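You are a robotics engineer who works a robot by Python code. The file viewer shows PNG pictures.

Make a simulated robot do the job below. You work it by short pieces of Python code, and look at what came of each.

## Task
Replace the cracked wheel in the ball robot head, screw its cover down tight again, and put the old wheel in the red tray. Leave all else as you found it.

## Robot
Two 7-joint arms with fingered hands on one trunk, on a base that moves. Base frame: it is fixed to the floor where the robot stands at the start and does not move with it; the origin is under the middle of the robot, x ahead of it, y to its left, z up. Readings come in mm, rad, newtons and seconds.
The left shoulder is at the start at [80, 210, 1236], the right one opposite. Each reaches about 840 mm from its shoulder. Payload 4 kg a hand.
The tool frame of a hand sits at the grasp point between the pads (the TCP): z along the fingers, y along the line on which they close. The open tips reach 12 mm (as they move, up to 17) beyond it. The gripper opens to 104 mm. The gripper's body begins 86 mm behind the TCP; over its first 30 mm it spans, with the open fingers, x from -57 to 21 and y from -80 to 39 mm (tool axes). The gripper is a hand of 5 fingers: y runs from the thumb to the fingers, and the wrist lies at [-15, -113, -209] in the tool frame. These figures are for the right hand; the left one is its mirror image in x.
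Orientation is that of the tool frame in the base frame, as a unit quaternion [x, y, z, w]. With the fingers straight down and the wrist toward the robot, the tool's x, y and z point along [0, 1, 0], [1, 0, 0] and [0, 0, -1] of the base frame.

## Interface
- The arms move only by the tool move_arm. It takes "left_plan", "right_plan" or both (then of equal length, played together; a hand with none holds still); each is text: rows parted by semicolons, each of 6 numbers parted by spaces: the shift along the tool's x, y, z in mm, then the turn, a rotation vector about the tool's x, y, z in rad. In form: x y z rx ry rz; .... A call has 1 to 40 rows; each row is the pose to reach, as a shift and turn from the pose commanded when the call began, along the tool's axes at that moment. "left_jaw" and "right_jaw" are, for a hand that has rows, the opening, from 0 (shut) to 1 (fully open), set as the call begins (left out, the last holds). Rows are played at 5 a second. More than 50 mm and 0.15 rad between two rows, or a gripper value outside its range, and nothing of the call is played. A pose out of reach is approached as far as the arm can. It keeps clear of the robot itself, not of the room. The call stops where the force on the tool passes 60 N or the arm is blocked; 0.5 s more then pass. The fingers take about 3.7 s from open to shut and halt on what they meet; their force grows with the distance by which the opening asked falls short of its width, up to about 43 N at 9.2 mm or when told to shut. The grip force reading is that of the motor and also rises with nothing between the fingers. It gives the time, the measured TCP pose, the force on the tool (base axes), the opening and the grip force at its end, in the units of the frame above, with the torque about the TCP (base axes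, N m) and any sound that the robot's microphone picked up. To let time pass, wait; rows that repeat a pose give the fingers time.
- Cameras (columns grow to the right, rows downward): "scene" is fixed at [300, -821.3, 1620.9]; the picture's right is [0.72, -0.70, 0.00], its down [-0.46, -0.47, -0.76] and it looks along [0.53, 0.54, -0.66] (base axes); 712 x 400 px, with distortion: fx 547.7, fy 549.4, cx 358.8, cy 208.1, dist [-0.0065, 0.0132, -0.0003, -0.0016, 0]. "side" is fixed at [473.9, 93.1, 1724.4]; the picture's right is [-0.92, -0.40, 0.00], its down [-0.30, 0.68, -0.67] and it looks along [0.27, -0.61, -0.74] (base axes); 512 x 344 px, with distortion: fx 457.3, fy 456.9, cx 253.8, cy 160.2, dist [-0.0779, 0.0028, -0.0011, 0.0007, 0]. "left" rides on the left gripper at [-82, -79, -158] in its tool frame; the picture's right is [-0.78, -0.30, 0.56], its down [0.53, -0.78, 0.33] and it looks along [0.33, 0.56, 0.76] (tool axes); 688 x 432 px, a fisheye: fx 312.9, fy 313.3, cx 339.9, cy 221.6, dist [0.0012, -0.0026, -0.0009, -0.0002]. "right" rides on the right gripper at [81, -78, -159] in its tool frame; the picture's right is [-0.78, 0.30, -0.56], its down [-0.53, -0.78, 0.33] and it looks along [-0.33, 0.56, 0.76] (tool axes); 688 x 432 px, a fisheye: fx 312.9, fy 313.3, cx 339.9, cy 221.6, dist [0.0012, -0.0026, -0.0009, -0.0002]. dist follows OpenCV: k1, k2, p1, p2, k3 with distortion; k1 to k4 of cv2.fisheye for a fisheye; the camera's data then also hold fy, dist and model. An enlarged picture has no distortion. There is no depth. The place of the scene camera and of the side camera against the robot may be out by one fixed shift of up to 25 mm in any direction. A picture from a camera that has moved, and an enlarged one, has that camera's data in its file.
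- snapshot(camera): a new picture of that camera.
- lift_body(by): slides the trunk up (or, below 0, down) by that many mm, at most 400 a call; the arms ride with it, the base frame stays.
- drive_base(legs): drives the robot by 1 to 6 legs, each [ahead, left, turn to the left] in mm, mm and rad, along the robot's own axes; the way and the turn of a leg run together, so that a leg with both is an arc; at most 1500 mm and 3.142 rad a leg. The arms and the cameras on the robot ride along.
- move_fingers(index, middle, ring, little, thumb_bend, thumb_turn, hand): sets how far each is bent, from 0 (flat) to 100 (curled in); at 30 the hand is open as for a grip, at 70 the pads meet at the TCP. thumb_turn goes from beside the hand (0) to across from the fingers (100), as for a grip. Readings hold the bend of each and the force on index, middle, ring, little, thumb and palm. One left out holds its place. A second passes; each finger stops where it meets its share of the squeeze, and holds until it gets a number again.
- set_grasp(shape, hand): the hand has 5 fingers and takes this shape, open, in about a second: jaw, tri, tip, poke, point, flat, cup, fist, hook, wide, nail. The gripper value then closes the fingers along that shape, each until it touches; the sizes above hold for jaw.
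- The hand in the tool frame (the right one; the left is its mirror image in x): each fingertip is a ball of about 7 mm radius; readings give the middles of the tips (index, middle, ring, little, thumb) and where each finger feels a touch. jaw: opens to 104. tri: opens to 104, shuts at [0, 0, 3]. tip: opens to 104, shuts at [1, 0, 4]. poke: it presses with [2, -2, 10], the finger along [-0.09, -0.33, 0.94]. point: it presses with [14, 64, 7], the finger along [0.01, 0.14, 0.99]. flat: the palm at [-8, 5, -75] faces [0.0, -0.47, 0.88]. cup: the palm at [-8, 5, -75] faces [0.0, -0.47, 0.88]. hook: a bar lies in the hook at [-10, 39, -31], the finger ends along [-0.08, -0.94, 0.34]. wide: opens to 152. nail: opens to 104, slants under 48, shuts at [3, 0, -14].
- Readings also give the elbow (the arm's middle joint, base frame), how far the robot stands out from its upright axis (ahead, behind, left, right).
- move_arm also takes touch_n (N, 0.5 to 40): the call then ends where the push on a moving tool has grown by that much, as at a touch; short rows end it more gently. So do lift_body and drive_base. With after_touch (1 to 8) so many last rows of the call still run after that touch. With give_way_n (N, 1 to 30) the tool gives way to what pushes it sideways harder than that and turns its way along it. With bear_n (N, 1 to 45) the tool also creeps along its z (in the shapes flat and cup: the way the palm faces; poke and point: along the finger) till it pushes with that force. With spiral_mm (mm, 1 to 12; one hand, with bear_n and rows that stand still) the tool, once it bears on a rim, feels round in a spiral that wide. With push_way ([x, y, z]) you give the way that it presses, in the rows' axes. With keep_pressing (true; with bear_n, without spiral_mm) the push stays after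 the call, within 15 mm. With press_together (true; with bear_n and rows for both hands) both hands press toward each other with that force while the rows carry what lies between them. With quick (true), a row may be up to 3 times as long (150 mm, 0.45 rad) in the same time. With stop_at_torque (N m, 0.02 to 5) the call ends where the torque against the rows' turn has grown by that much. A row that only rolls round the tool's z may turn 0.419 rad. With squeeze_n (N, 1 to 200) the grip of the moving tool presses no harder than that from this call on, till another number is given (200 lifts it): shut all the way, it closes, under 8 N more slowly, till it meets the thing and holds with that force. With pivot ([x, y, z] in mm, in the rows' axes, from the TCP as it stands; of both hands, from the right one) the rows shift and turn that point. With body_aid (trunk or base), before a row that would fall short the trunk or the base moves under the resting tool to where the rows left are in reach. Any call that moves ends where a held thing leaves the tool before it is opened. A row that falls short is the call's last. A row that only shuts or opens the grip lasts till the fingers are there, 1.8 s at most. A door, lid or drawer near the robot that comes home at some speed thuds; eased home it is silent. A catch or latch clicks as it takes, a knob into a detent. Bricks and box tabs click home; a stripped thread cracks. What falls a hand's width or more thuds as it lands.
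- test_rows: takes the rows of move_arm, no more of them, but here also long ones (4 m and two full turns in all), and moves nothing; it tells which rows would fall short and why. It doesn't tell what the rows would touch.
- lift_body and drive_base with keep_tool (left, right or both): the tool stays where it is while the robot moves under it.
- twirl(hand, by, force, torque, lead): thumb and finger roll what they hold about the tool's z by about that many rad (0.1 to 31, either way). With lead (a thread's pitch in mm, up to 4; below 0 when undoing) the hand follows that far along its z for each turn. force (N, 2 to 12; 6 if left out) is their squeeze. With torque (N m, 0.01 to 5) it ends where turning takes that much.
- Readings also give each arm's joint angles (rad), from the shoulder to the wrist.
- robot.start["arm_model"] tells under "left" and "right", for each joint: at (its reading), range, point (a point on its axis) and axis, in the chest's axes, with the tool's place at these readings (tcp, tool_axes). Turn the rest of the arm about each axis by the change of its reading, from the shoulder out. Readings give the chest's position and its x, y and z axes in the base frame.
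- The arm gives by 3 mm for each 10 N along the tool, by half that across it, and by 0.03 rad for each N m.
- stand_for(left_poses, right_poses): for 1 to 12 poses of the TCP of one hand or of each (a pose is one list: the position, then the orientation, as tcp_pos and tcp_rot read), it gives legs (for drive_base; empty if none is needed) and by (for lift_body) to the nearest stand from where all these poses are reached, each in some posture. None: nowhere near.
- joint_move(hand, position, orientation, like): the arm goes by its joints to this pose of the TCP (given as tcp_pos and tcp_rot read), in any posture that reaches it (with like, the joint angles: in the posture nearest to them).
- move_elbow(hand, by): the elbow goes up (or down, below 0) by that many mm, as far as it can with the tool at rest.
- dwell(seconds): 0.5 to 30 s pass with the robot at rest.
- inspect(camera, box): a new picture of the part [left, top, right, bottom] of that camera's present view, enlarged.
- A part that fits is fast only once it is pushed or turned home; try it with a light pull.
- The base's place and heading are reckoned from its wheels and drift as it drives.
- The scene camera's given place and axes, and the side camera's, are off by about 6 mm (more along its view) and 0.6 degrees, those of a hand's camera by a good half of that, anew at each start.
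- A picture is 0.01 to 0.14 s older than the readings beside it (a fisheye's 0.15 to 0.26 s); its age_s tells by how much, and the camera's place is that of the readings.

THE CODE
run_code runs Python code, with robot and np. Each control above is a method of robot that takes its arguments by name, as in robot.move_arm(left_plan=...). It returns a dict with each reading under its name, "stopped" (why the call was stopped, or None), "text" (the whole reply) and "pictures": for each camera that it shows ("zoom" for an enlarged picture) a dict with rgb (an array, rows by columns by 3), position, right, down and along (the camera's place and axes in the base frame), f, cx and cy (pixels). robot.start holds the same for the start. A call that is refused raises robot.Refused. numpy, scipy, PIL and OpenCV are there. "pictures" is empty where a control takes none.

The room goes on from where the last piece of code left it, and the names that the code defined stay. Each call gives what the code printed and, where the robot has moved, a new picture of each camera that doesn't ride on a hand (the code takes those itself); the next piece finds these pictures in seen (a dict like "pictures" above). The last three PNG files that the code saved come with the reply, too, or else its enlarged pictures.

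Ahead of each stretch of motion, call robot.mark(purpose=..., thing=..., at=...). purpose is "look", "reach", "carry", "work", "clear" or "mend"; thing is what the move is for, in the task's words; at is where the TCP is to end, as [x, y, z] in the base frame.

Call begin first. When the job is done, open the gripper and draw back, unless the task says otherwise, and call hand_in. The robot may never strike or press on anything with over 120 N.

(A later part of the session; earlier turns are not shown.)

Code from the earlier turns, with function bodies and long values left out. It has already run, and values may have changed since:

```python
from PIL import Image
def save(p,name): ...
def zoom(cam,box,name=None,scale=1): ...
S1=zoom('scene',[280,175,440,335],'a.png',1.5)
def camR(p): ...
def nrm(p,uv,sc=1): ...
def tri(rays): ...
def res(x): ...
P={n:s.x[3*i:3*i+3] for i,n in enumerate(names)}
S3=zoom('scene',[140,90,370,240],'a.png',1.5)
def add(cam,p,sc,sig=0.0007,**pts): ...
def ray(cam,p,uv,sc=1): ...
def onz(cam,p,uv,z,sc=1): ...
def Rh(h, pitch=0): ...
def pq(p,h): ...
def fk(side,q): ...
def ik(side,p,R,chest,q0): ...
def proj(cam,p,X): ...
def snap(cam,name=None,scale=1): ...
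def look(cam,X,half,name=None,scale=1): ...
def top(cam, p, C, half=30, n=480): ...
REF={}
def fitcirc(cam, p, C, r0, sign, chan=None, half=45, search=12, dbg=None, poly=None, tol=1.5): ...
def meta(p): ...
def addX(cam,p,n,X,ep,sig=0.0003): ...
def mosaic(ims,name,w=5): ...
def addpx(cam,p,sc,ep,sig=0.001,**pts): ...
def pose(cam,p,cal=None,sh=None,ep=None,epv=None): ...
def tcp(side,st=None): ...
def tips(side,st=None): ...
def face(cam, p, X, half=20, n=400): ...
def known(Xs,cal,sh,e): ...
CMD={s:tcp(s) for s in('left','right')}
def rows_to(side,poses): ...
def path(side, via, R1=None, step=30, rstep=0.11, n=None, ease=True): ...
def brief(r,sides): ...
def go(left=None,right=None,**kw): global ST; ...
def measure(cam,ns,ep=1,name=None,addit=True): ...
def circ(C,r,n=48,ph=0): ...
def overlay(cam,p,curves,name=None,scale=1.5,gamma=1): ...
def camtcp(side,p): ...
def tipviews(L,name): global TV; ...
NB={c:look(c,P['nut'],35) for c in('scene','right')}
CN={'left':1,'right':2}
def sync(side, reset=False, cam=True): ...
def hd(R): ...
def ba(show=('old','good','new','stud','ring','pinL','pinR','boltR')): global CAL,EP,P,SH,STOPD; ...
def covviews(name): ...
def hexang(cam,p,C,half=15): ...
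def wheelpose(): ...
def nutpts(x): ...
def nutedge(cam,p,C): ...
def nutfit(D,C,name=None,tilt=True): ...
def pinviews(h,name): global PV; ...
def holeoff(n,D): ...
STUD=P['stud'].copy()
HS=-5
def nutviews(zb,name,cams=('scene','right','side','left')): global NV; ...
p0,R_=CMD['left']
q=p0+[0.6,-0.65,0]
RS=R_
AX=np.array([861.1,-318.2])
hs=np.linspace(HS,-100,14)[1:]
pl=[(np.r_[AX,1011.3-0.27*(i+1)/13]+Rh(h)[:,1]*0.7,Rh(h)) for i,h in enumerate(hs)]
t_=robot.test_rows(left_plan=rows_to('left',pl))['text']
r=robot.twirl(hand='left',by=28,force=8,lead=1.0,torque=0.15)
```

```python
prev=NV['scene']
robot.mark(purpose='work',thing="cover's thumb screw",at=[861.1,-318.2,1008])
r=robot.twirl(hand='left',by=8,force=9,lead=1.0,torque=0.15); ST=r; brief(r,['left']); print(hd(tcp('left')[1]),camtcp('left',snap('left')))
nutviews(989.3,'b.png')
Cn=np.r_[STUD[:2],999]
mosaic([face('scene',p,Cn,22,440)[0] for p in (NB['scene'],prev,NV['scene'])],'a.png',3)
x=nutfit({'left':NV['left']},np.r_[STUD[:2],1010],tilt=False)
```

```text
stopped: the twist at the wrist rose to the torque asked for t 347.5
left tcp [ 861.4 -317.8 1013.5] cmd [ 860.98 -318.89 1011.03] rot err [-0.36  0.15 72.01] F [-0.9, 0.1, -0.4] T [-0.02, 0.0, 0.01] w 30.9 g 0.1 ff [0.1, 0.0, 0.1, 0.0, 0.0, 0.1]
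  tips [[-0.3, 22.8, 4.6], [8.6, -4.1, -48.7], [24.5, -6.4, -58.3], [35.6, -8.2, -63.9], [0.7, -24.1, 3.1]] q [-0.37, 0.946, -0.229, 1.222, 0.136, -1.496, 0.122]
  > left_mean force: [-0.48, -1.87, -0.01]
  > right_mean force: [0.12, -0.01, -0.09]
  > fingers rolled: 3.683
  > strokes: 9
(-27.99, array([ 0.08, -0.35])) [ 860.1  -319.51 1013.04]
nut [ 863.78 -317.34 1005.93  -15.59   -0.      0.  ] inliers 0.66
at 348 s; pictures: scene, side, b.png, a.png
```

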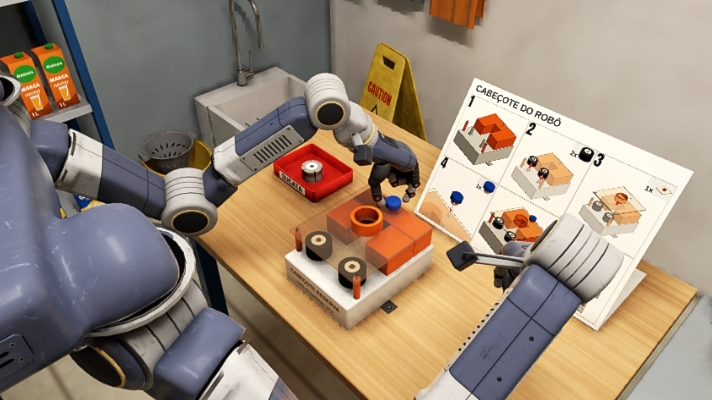

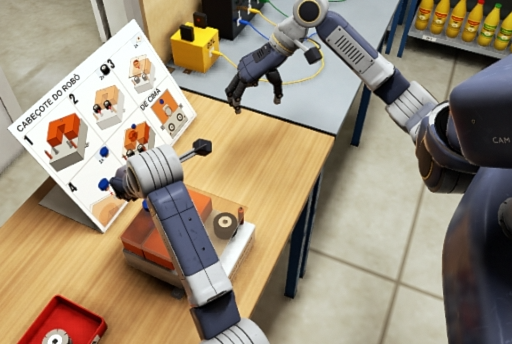

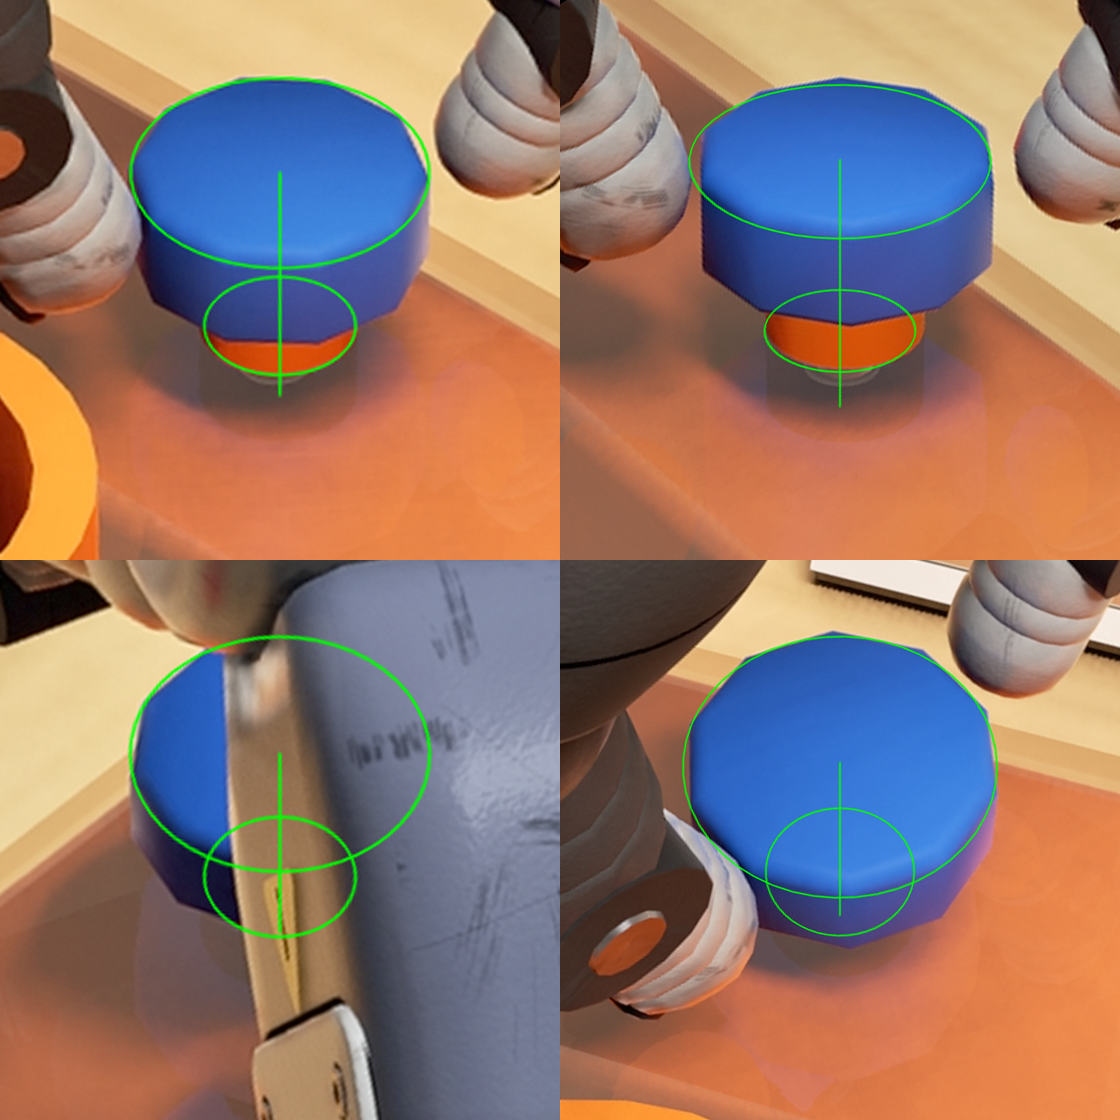

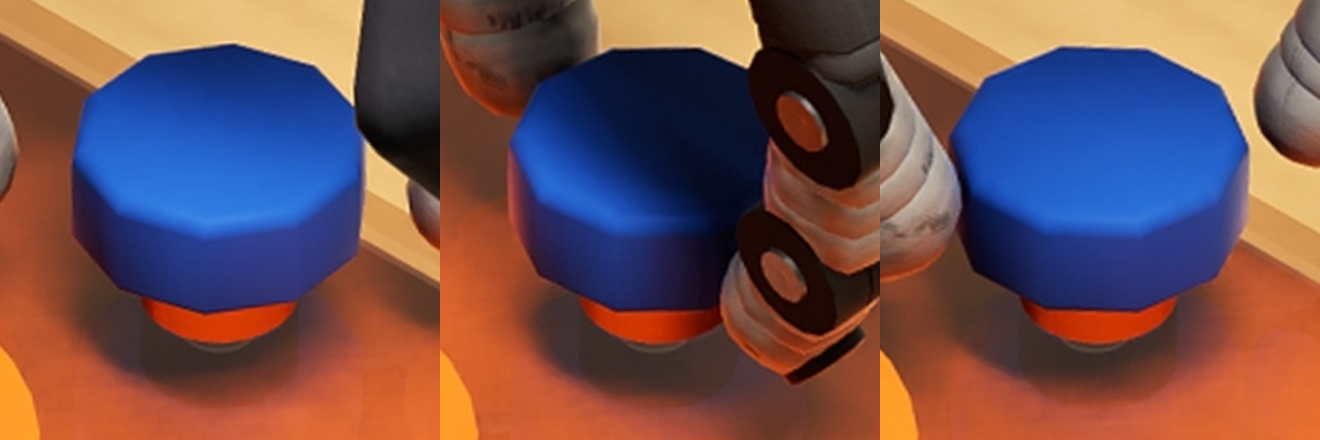

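```python
sync('left',True); print(CMD['left'][0],hd(CMD['left'][1]))
before=NV['scene']; xb=nutfit({'scene':before},np.r_[STUD[:2],1010],tilt=False)
H0=-33.6; G=np.r_[AX,1007.8]
robot.mark(purpose='work',thing="cover's thumb screw",at=G.tolist())
r=go(left=[CMD['left']]+path('left',[G+Rh(H0)[:,1]*0.6],Rh(H0),n=3),left_jaw=0.37,touch_n=4)
if not r['stopped']:
    r=go(left=[CMD['left']]*5,left_jaw=0,squeeze_n=15)
    nutviews(989.3,'a.png')
```

```text
[ 860.66 -318.37 1013.27] (-27.96, array([ 0.06, -0.28]))
nut [ 881.31 -300.32  987.38   19.6     0.     -0.  ] inliers 0.75
stopped: None t 348.9
left tcp [ 860.6 -319.  1007.1] cmd [ 861.6  -318.53 1007.8 ] rot err [0.1  0.05 0.06] F [-1.0, -0.1, 0.2] T [0.03, 0.04, -0.01] w 37.0 g 0.0 ff [0.1, 0.1, 0.0, 0.1, 0.0, 0.1]
  tips [[0.3, 25.4, 3.7], [8.0, -3.9, -47.3], [25.1, -7.6, -56.2], [37.1, -8.2, -62.2], [0.4, -27.3, 2.8]] q [-0.353, 0.944, -0.223, 1.203, 0.202, -1.477, 0.017]
  > left joints allow a turn about the tool's z of: [1.396, -1.745]
stopped: None t 350.9
left tcp [ 861.  -319.  1007.6] cmd [ 861.6  -318.53 1007.8 ] rot err [-0.05  0.1   0.16] F [1.4, -0.4, -0.7] T [0.01, -0.02, 0.01] w 22.2 g 14.5 ff [14.5, 0.1, 0.1, 0.1, 13.5, 0.0]
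  tips [[-0.6, 17.6, 4.0], [8.4, -2.7, -57.7], [24.2, -6.3, -63.5], [36.9, -6.1, -70.1], [-0.1, -21.1, 3.0]] q [-0.353, 0.942, -0.223, 1.204, 0.201, -1.477, 0.019]
  > left_mean force: [0.17, -0.27, 0.15]
  > left_touch: [[0.2, 14.1, 4.2], -, -, -, [0.4, -15.8, 3.1]]
  > right_mean force: [0.0, 0.0, 0.0]
  > left joints allow a turn about the tool's z of: [1.396, -1.745]
at 351 s; pictures: scene, side, a.png
```

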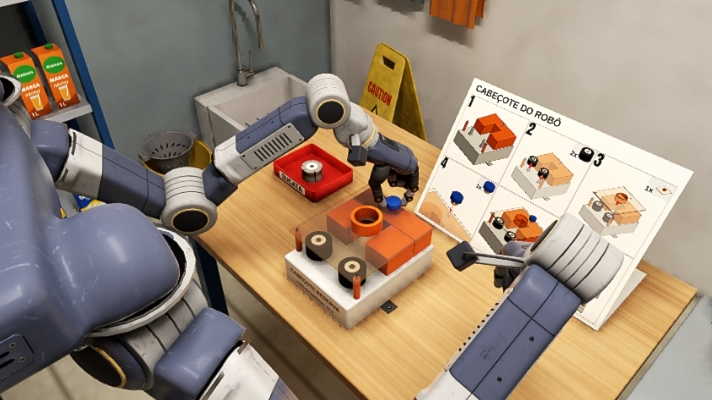

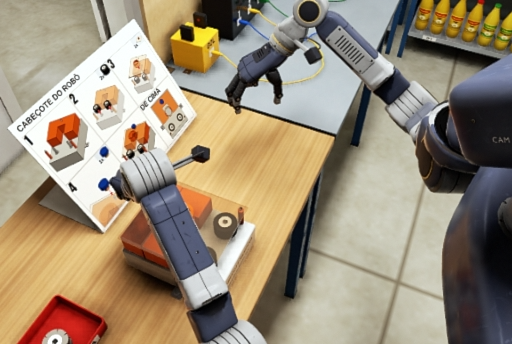

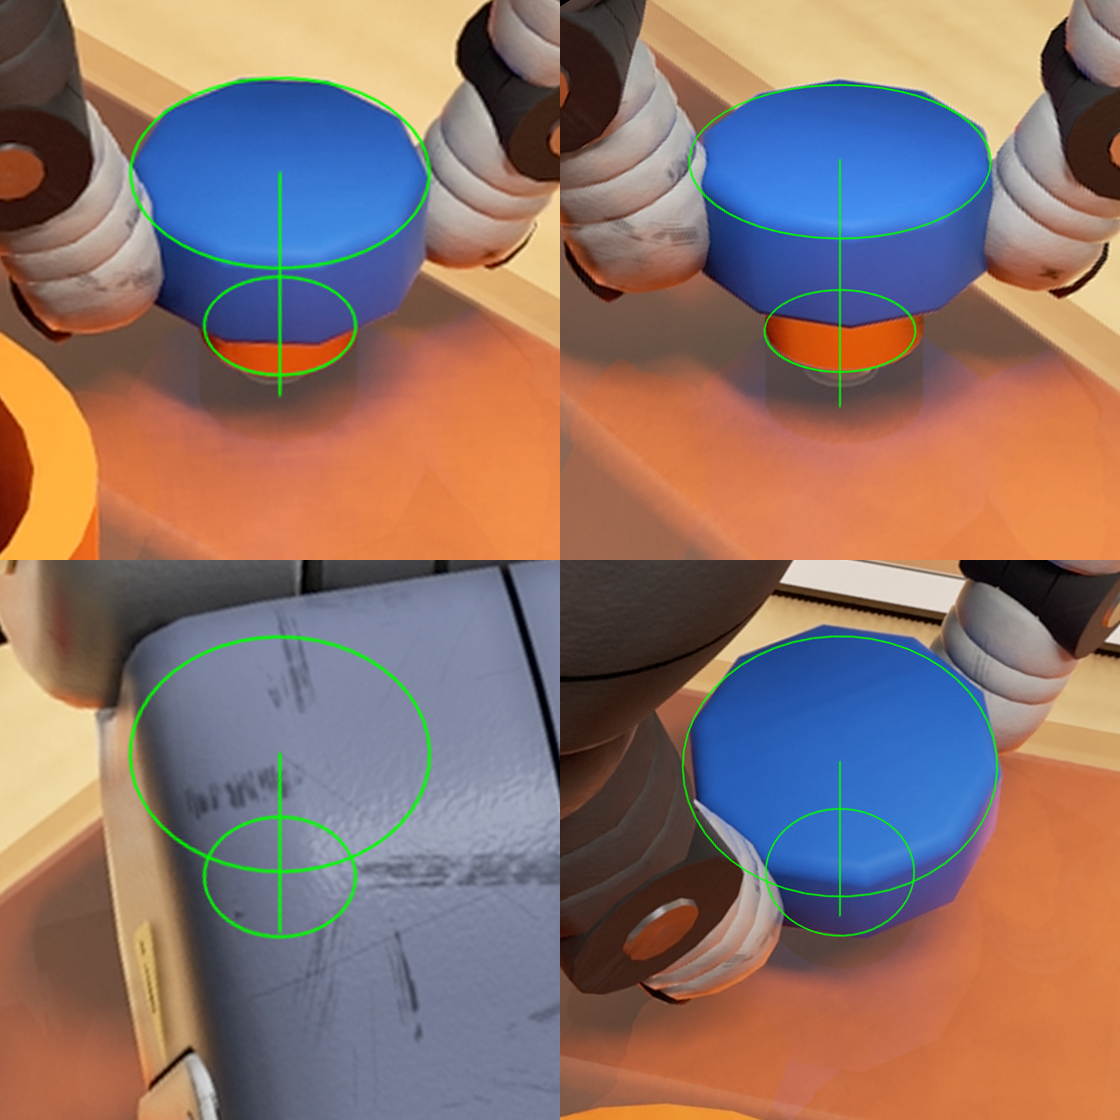

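```python
hs=np.linspace(H0,H0-26,13)[1:]
r=go(left=[(G+Rh(h)[:,1]*0.7,Rh(h)) for h in hs],stop_at_torque=0.3); print(hd(tcp('left')[1]))
nutviews(989.3,'a.png')
for c in('scene','left','right'): nutfit({c:NV[c]},np.r_[STUD[:2],1010],tilt=False)
nutfit({'scene':prev},np.r_[STUD[:2],1010],tilt=False);
```

```text
stopped: None t 355.3
left tcp [ 862.1 -317.5 1007.3] cmd [ 861.45 -318.8  1007.8 ] rot err [ 0.12 -0.44  0.34] F [-0.8, -0.7, 0.0] T [-0.03, -0.05, 0.26] w 22.6 g 15.4 ff [15.5, 0.0, 0.0, 0.0, 14.8, 0.0]
  tips [[0.2, 17.5, 4.1], [8.4, -2.7, -57.7], [25.7, -4.3, -65.0], [36.4, -5.3, -70.6], [-3.5, -21.6, 3.1]] q [-0.288, 1.009, -0.197, 1.072, 0.504, -1.489, -0.48]
  > left_touch: [[0.6, 13.0, 4.0], -, -, -, [-1.8, -15.6, 3.1]]
  > left joints allow a turn about the tool's z of: [0.873, -2.094]
(-59.26, array([0.44, 0.12]))
nut [ 882.48 -299.33  985.89    8.07    0.      0.  ] inliers 0.76
nut [ 868.32 -318.54 1000.67    8.37    0.      0.  ] inliers 0.51
nut [ 865.62 -312.27 1005.43    9.7     0.     -0.  ] inliers 0.77
nut [1001.6  -194.23  857.25   21.56   -0.     -0.  ] inliers 0.4
at 355 s; pictures: scene, side, a.png
```

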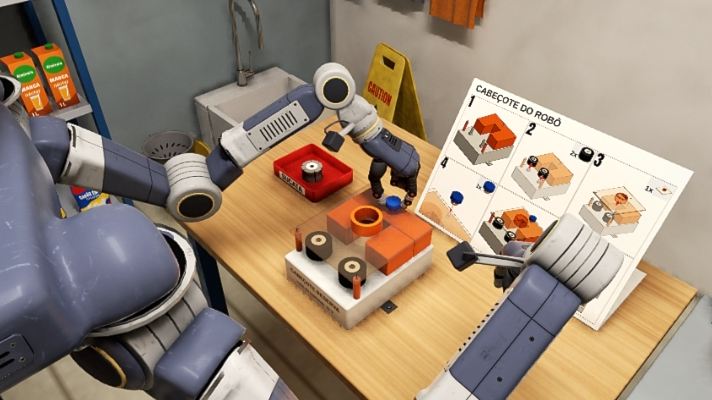

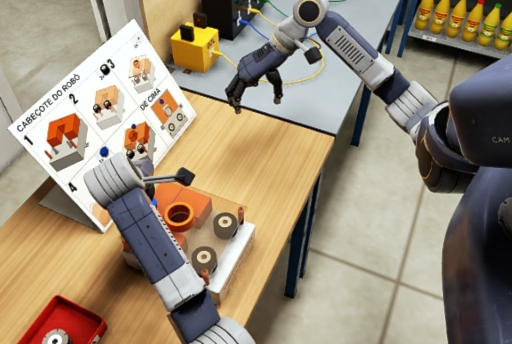

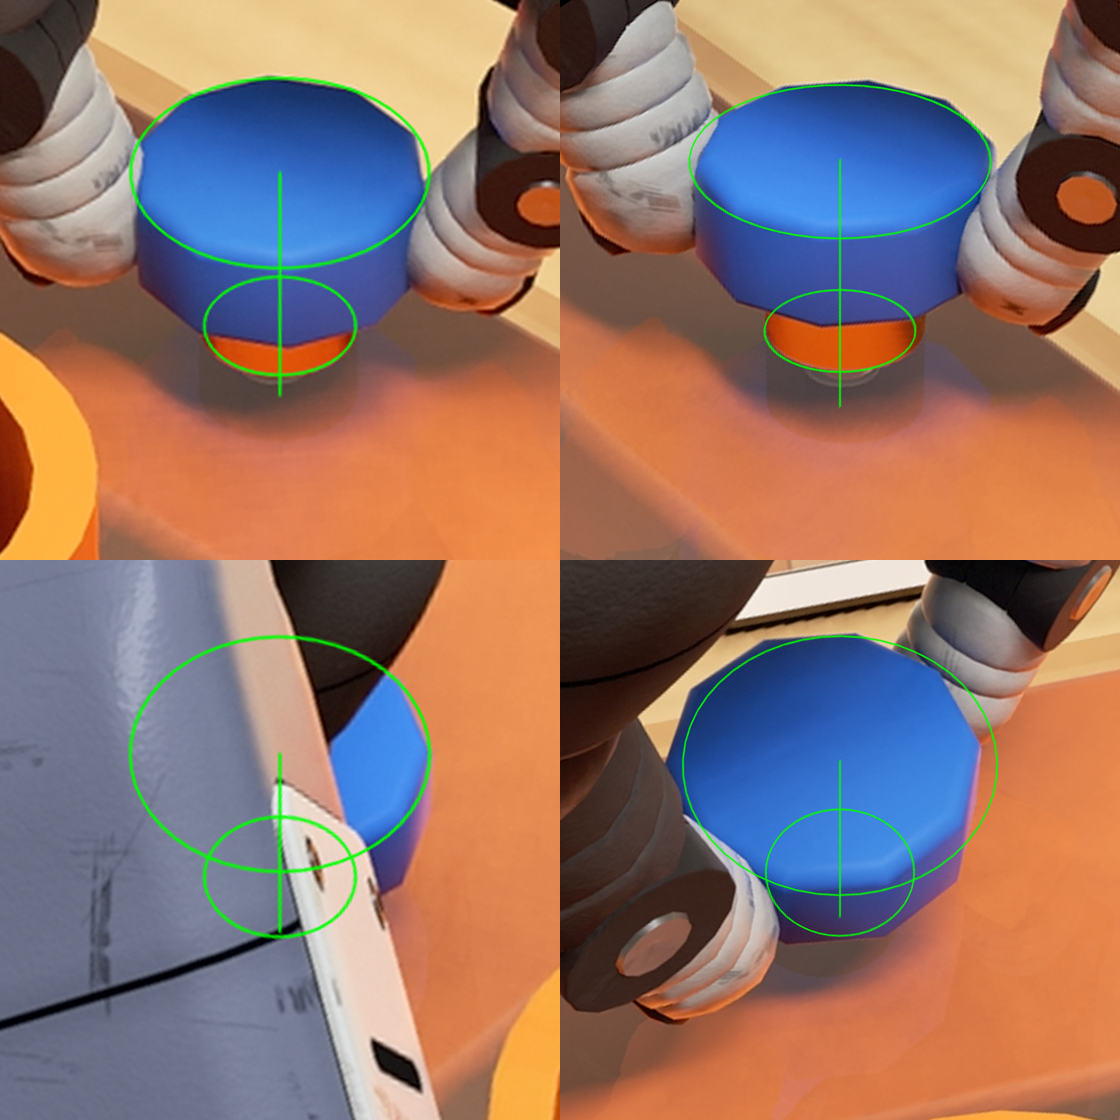

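```python
hs=np.linspace(H0-26,H0-37,7)[1:]
r=go(left=[(G+Rh(h)[:,1]*0.7,Rh(h)) for h in hs],stop_at_torque=0.1); print(hd(tcp('left')[1]))
nutviews(989.3,'a.png',cams=('scene','right'))
for c in('scene','right'): nutfit({c:NV[c]},np.r_[STUD[:2],1010],tilt=False)
```

```text
stopped: None t 356.8
left tcp [ 862.1 -317.3 1007.4] cmd [ 861.33 -318.86 1007.8 ] rot err [ 0.28 -0.3   0.88] F [1.0, -1.3, -0.7] T [-0.04, -0.02, 0.32] w 22.6 g 15.2 ff [16.1, 0.0, 0.1, 0.0, 15.2, 0.0]
  tips [[0.1, 18.0, 4.3], [8.4, -2.7, -57.7], [25.7, -4.3, -65.0], [36.4, -5.3, -70.6], [-2.0, -20.1, 2.9]] q [-0.274, 1.059, -0.188, 0.97, 0.607, -1.52, -0.681]
  > left_touch: [[-0.2, 12.7, 4.5], -, -, -, [-1.7, -14.6, 3.2]]
  > left joints allow a turn about the tool's z of: [0.698, -2.443]
(-69.72, array([0.3 , 0.29]))
nut [ 884.   -297.85  984.06    0.53    0.      0.  ] inliers 0.71
nut [ 866.19 -311.4  1004.74    2.53    0.     -0.  ] inliers 0.72
at 357 s; pictures: scene, side, a.png
```

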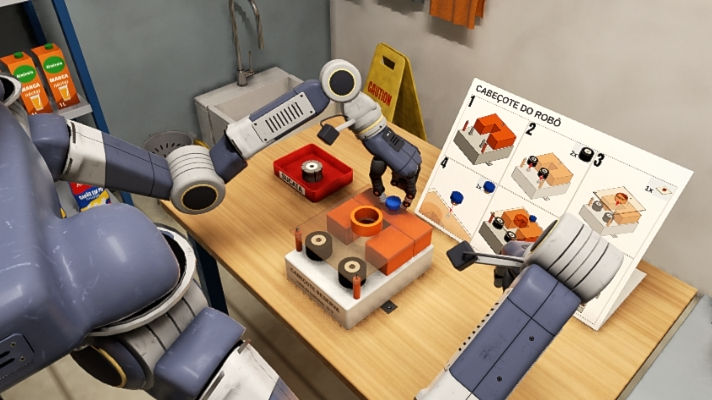

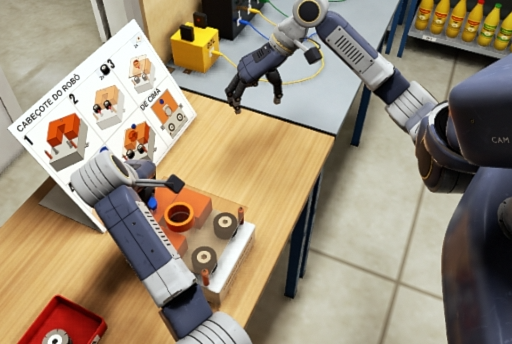

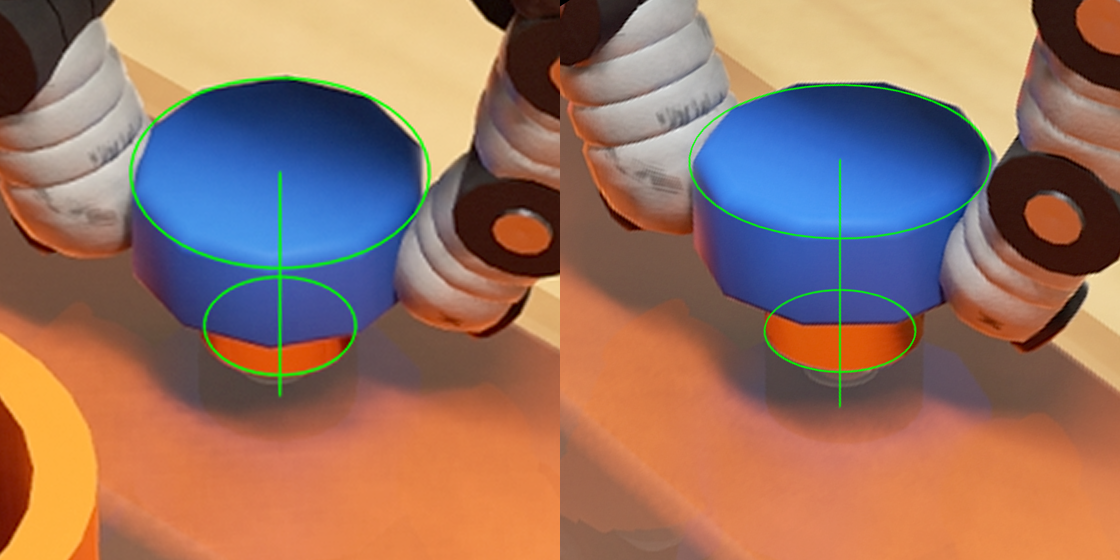

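```python
END=np.array([690,-110,1100.])
robot.mark(purpose='clear',thing="cover's thumb screw",at=END.tolist())
p0,R_=CMD['left']
pl=[(p0,R_)]*4+[(p0+[0,0,10],R_),(p0+[0,0,27],R_)]
sv=CMD['left']; CMD['left']=pl[-1]; pl+=path('left',[p0+[0,0,95],END],Rh(-30),step=27); CMD['left']=sv
t_=robot.test_rows(left_plan=rows_to('left',pl))['text']; print(t_)
if t_.startswith('every row'):
    r=go(left=pl,left_jaw=0.85)
    F1=zoom('scene',[280,175,440,335]); F3=zoom('scene',[140,90,370,240])
    Image.fromarray(np.vstack([np.hstack([S1['rgb'],F1['rgb']]),np.hstack([S3['rgb'],F3['rgb']])]).astype(np.uint8)).save('a.png')
    ims=[]
    for c in('scene','side'):
        for D in (lambda n:REF[c,n],lambda n:look(c,P[n],35)):
            for n in('pinL','pinR','nut','old'): ims.append(face(c,D(n),P[n]-[0,0,6],22,300)[0])
    mosaic(ims,'b.png',4)
```

```text
every row is in reach
left fingertips at the last pose, as now bent (base frame): [[706.0, -119.0, 1095.0], [692.0, -101.0, 1157.0], [699.0, -86.0, 1164.0], [705.0, -75.0, 1170.0], [672.0, -101.0, 1096.0]]
stopped: None t 361.8
left tcp [ 689.3 -110.3 1099.1] cmd [ 690. -110. 1100.] rot err [ 0.23 -0.4  -0.35] F [0.2, 0.1, -0.3] T [-0.02, 0.02, 0.0] w 90.2 g 0.0 ff [0.1, 0.0, 0.0, 0.1, 0.0, 0.0]
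  tips [[0.7, 51.2, 3.5], [9.1, -3.6, -46.1], [24.4, -6.9, -54.9], [36.1, -8.5, -62.5], [0.3, -53.1, 3.2]] q [0.532, 0.96, -0.658, 2.142, 0.899, -2.012, 0.34]
  > left joints allow a turn about the tool's z of: [2.793, -1.571]
at 362 s; pictures: scene, side, a.png, b.png
```

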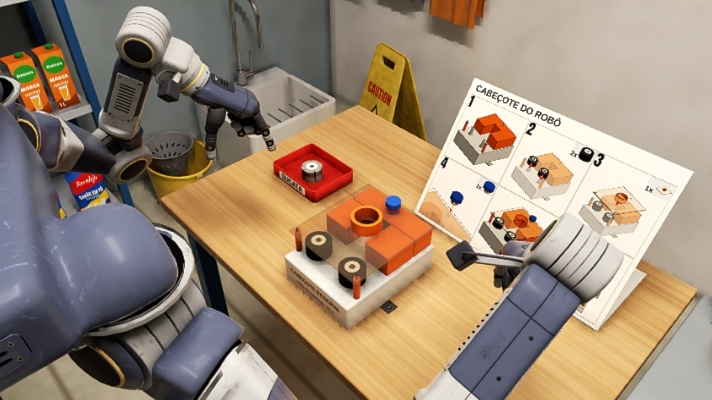

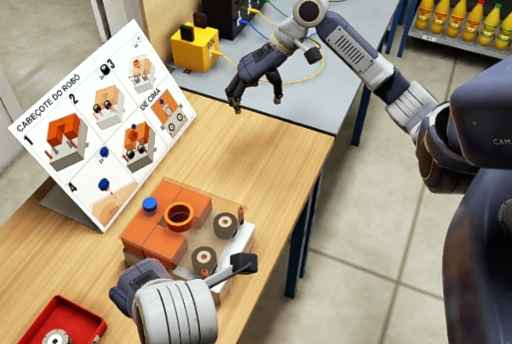

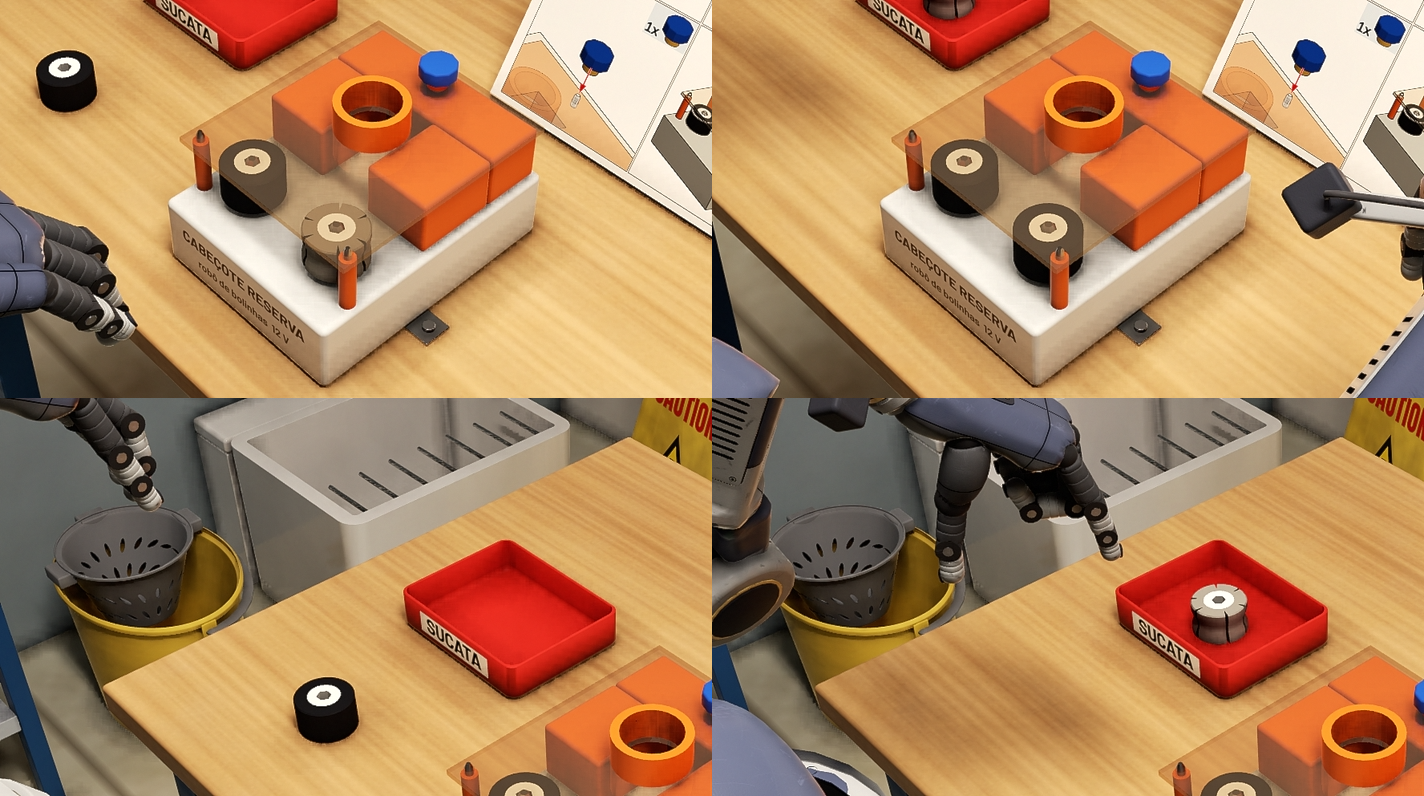

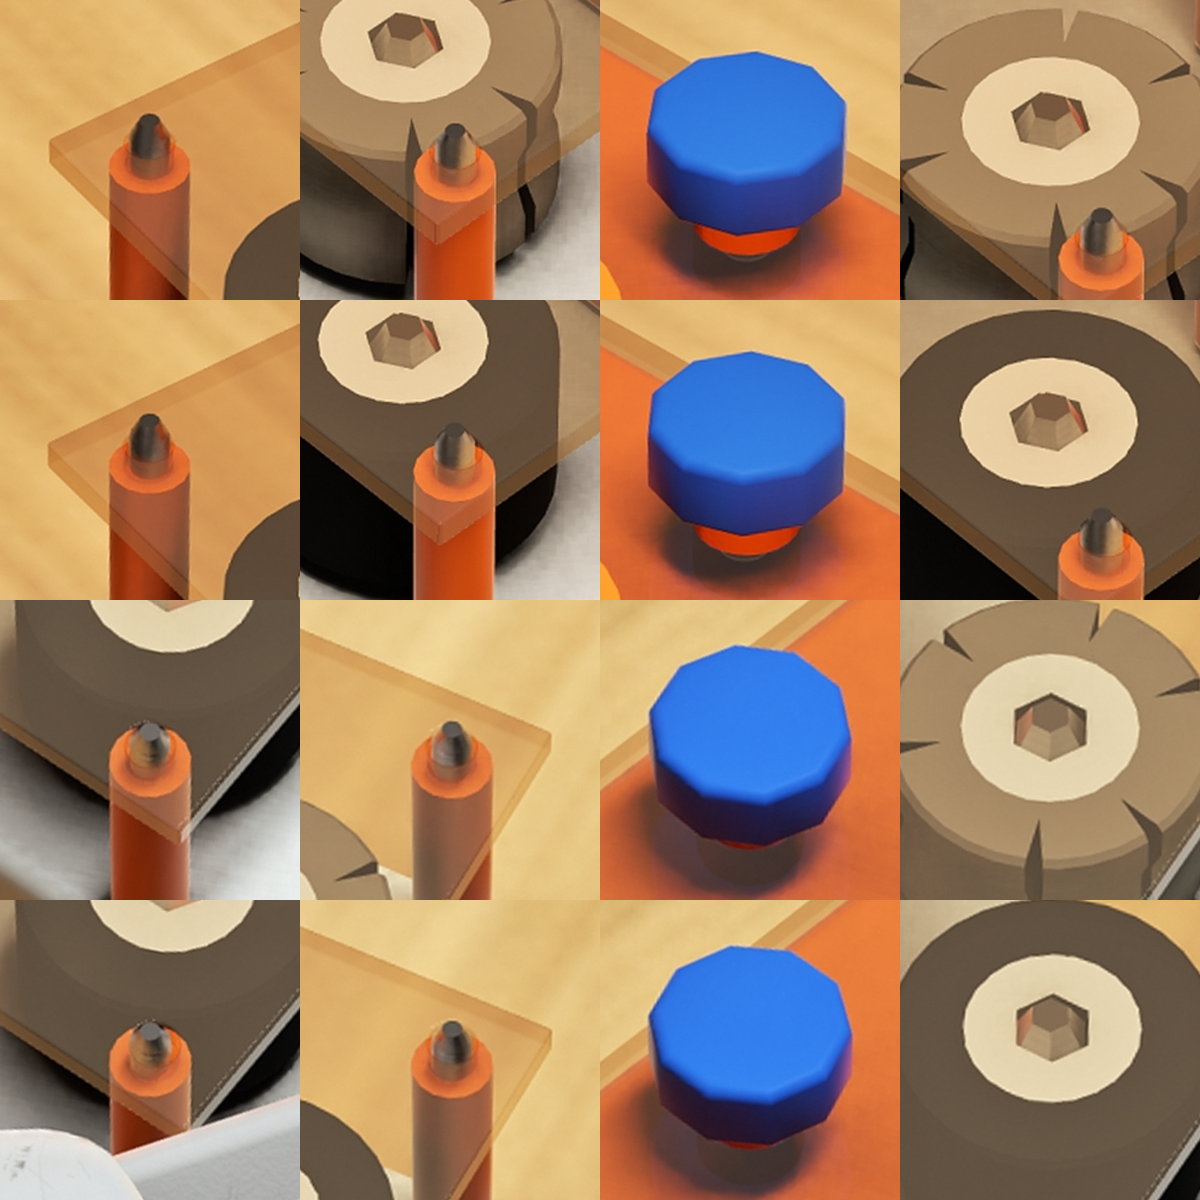

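Request:
hand_in()

```text
Handed in.
```

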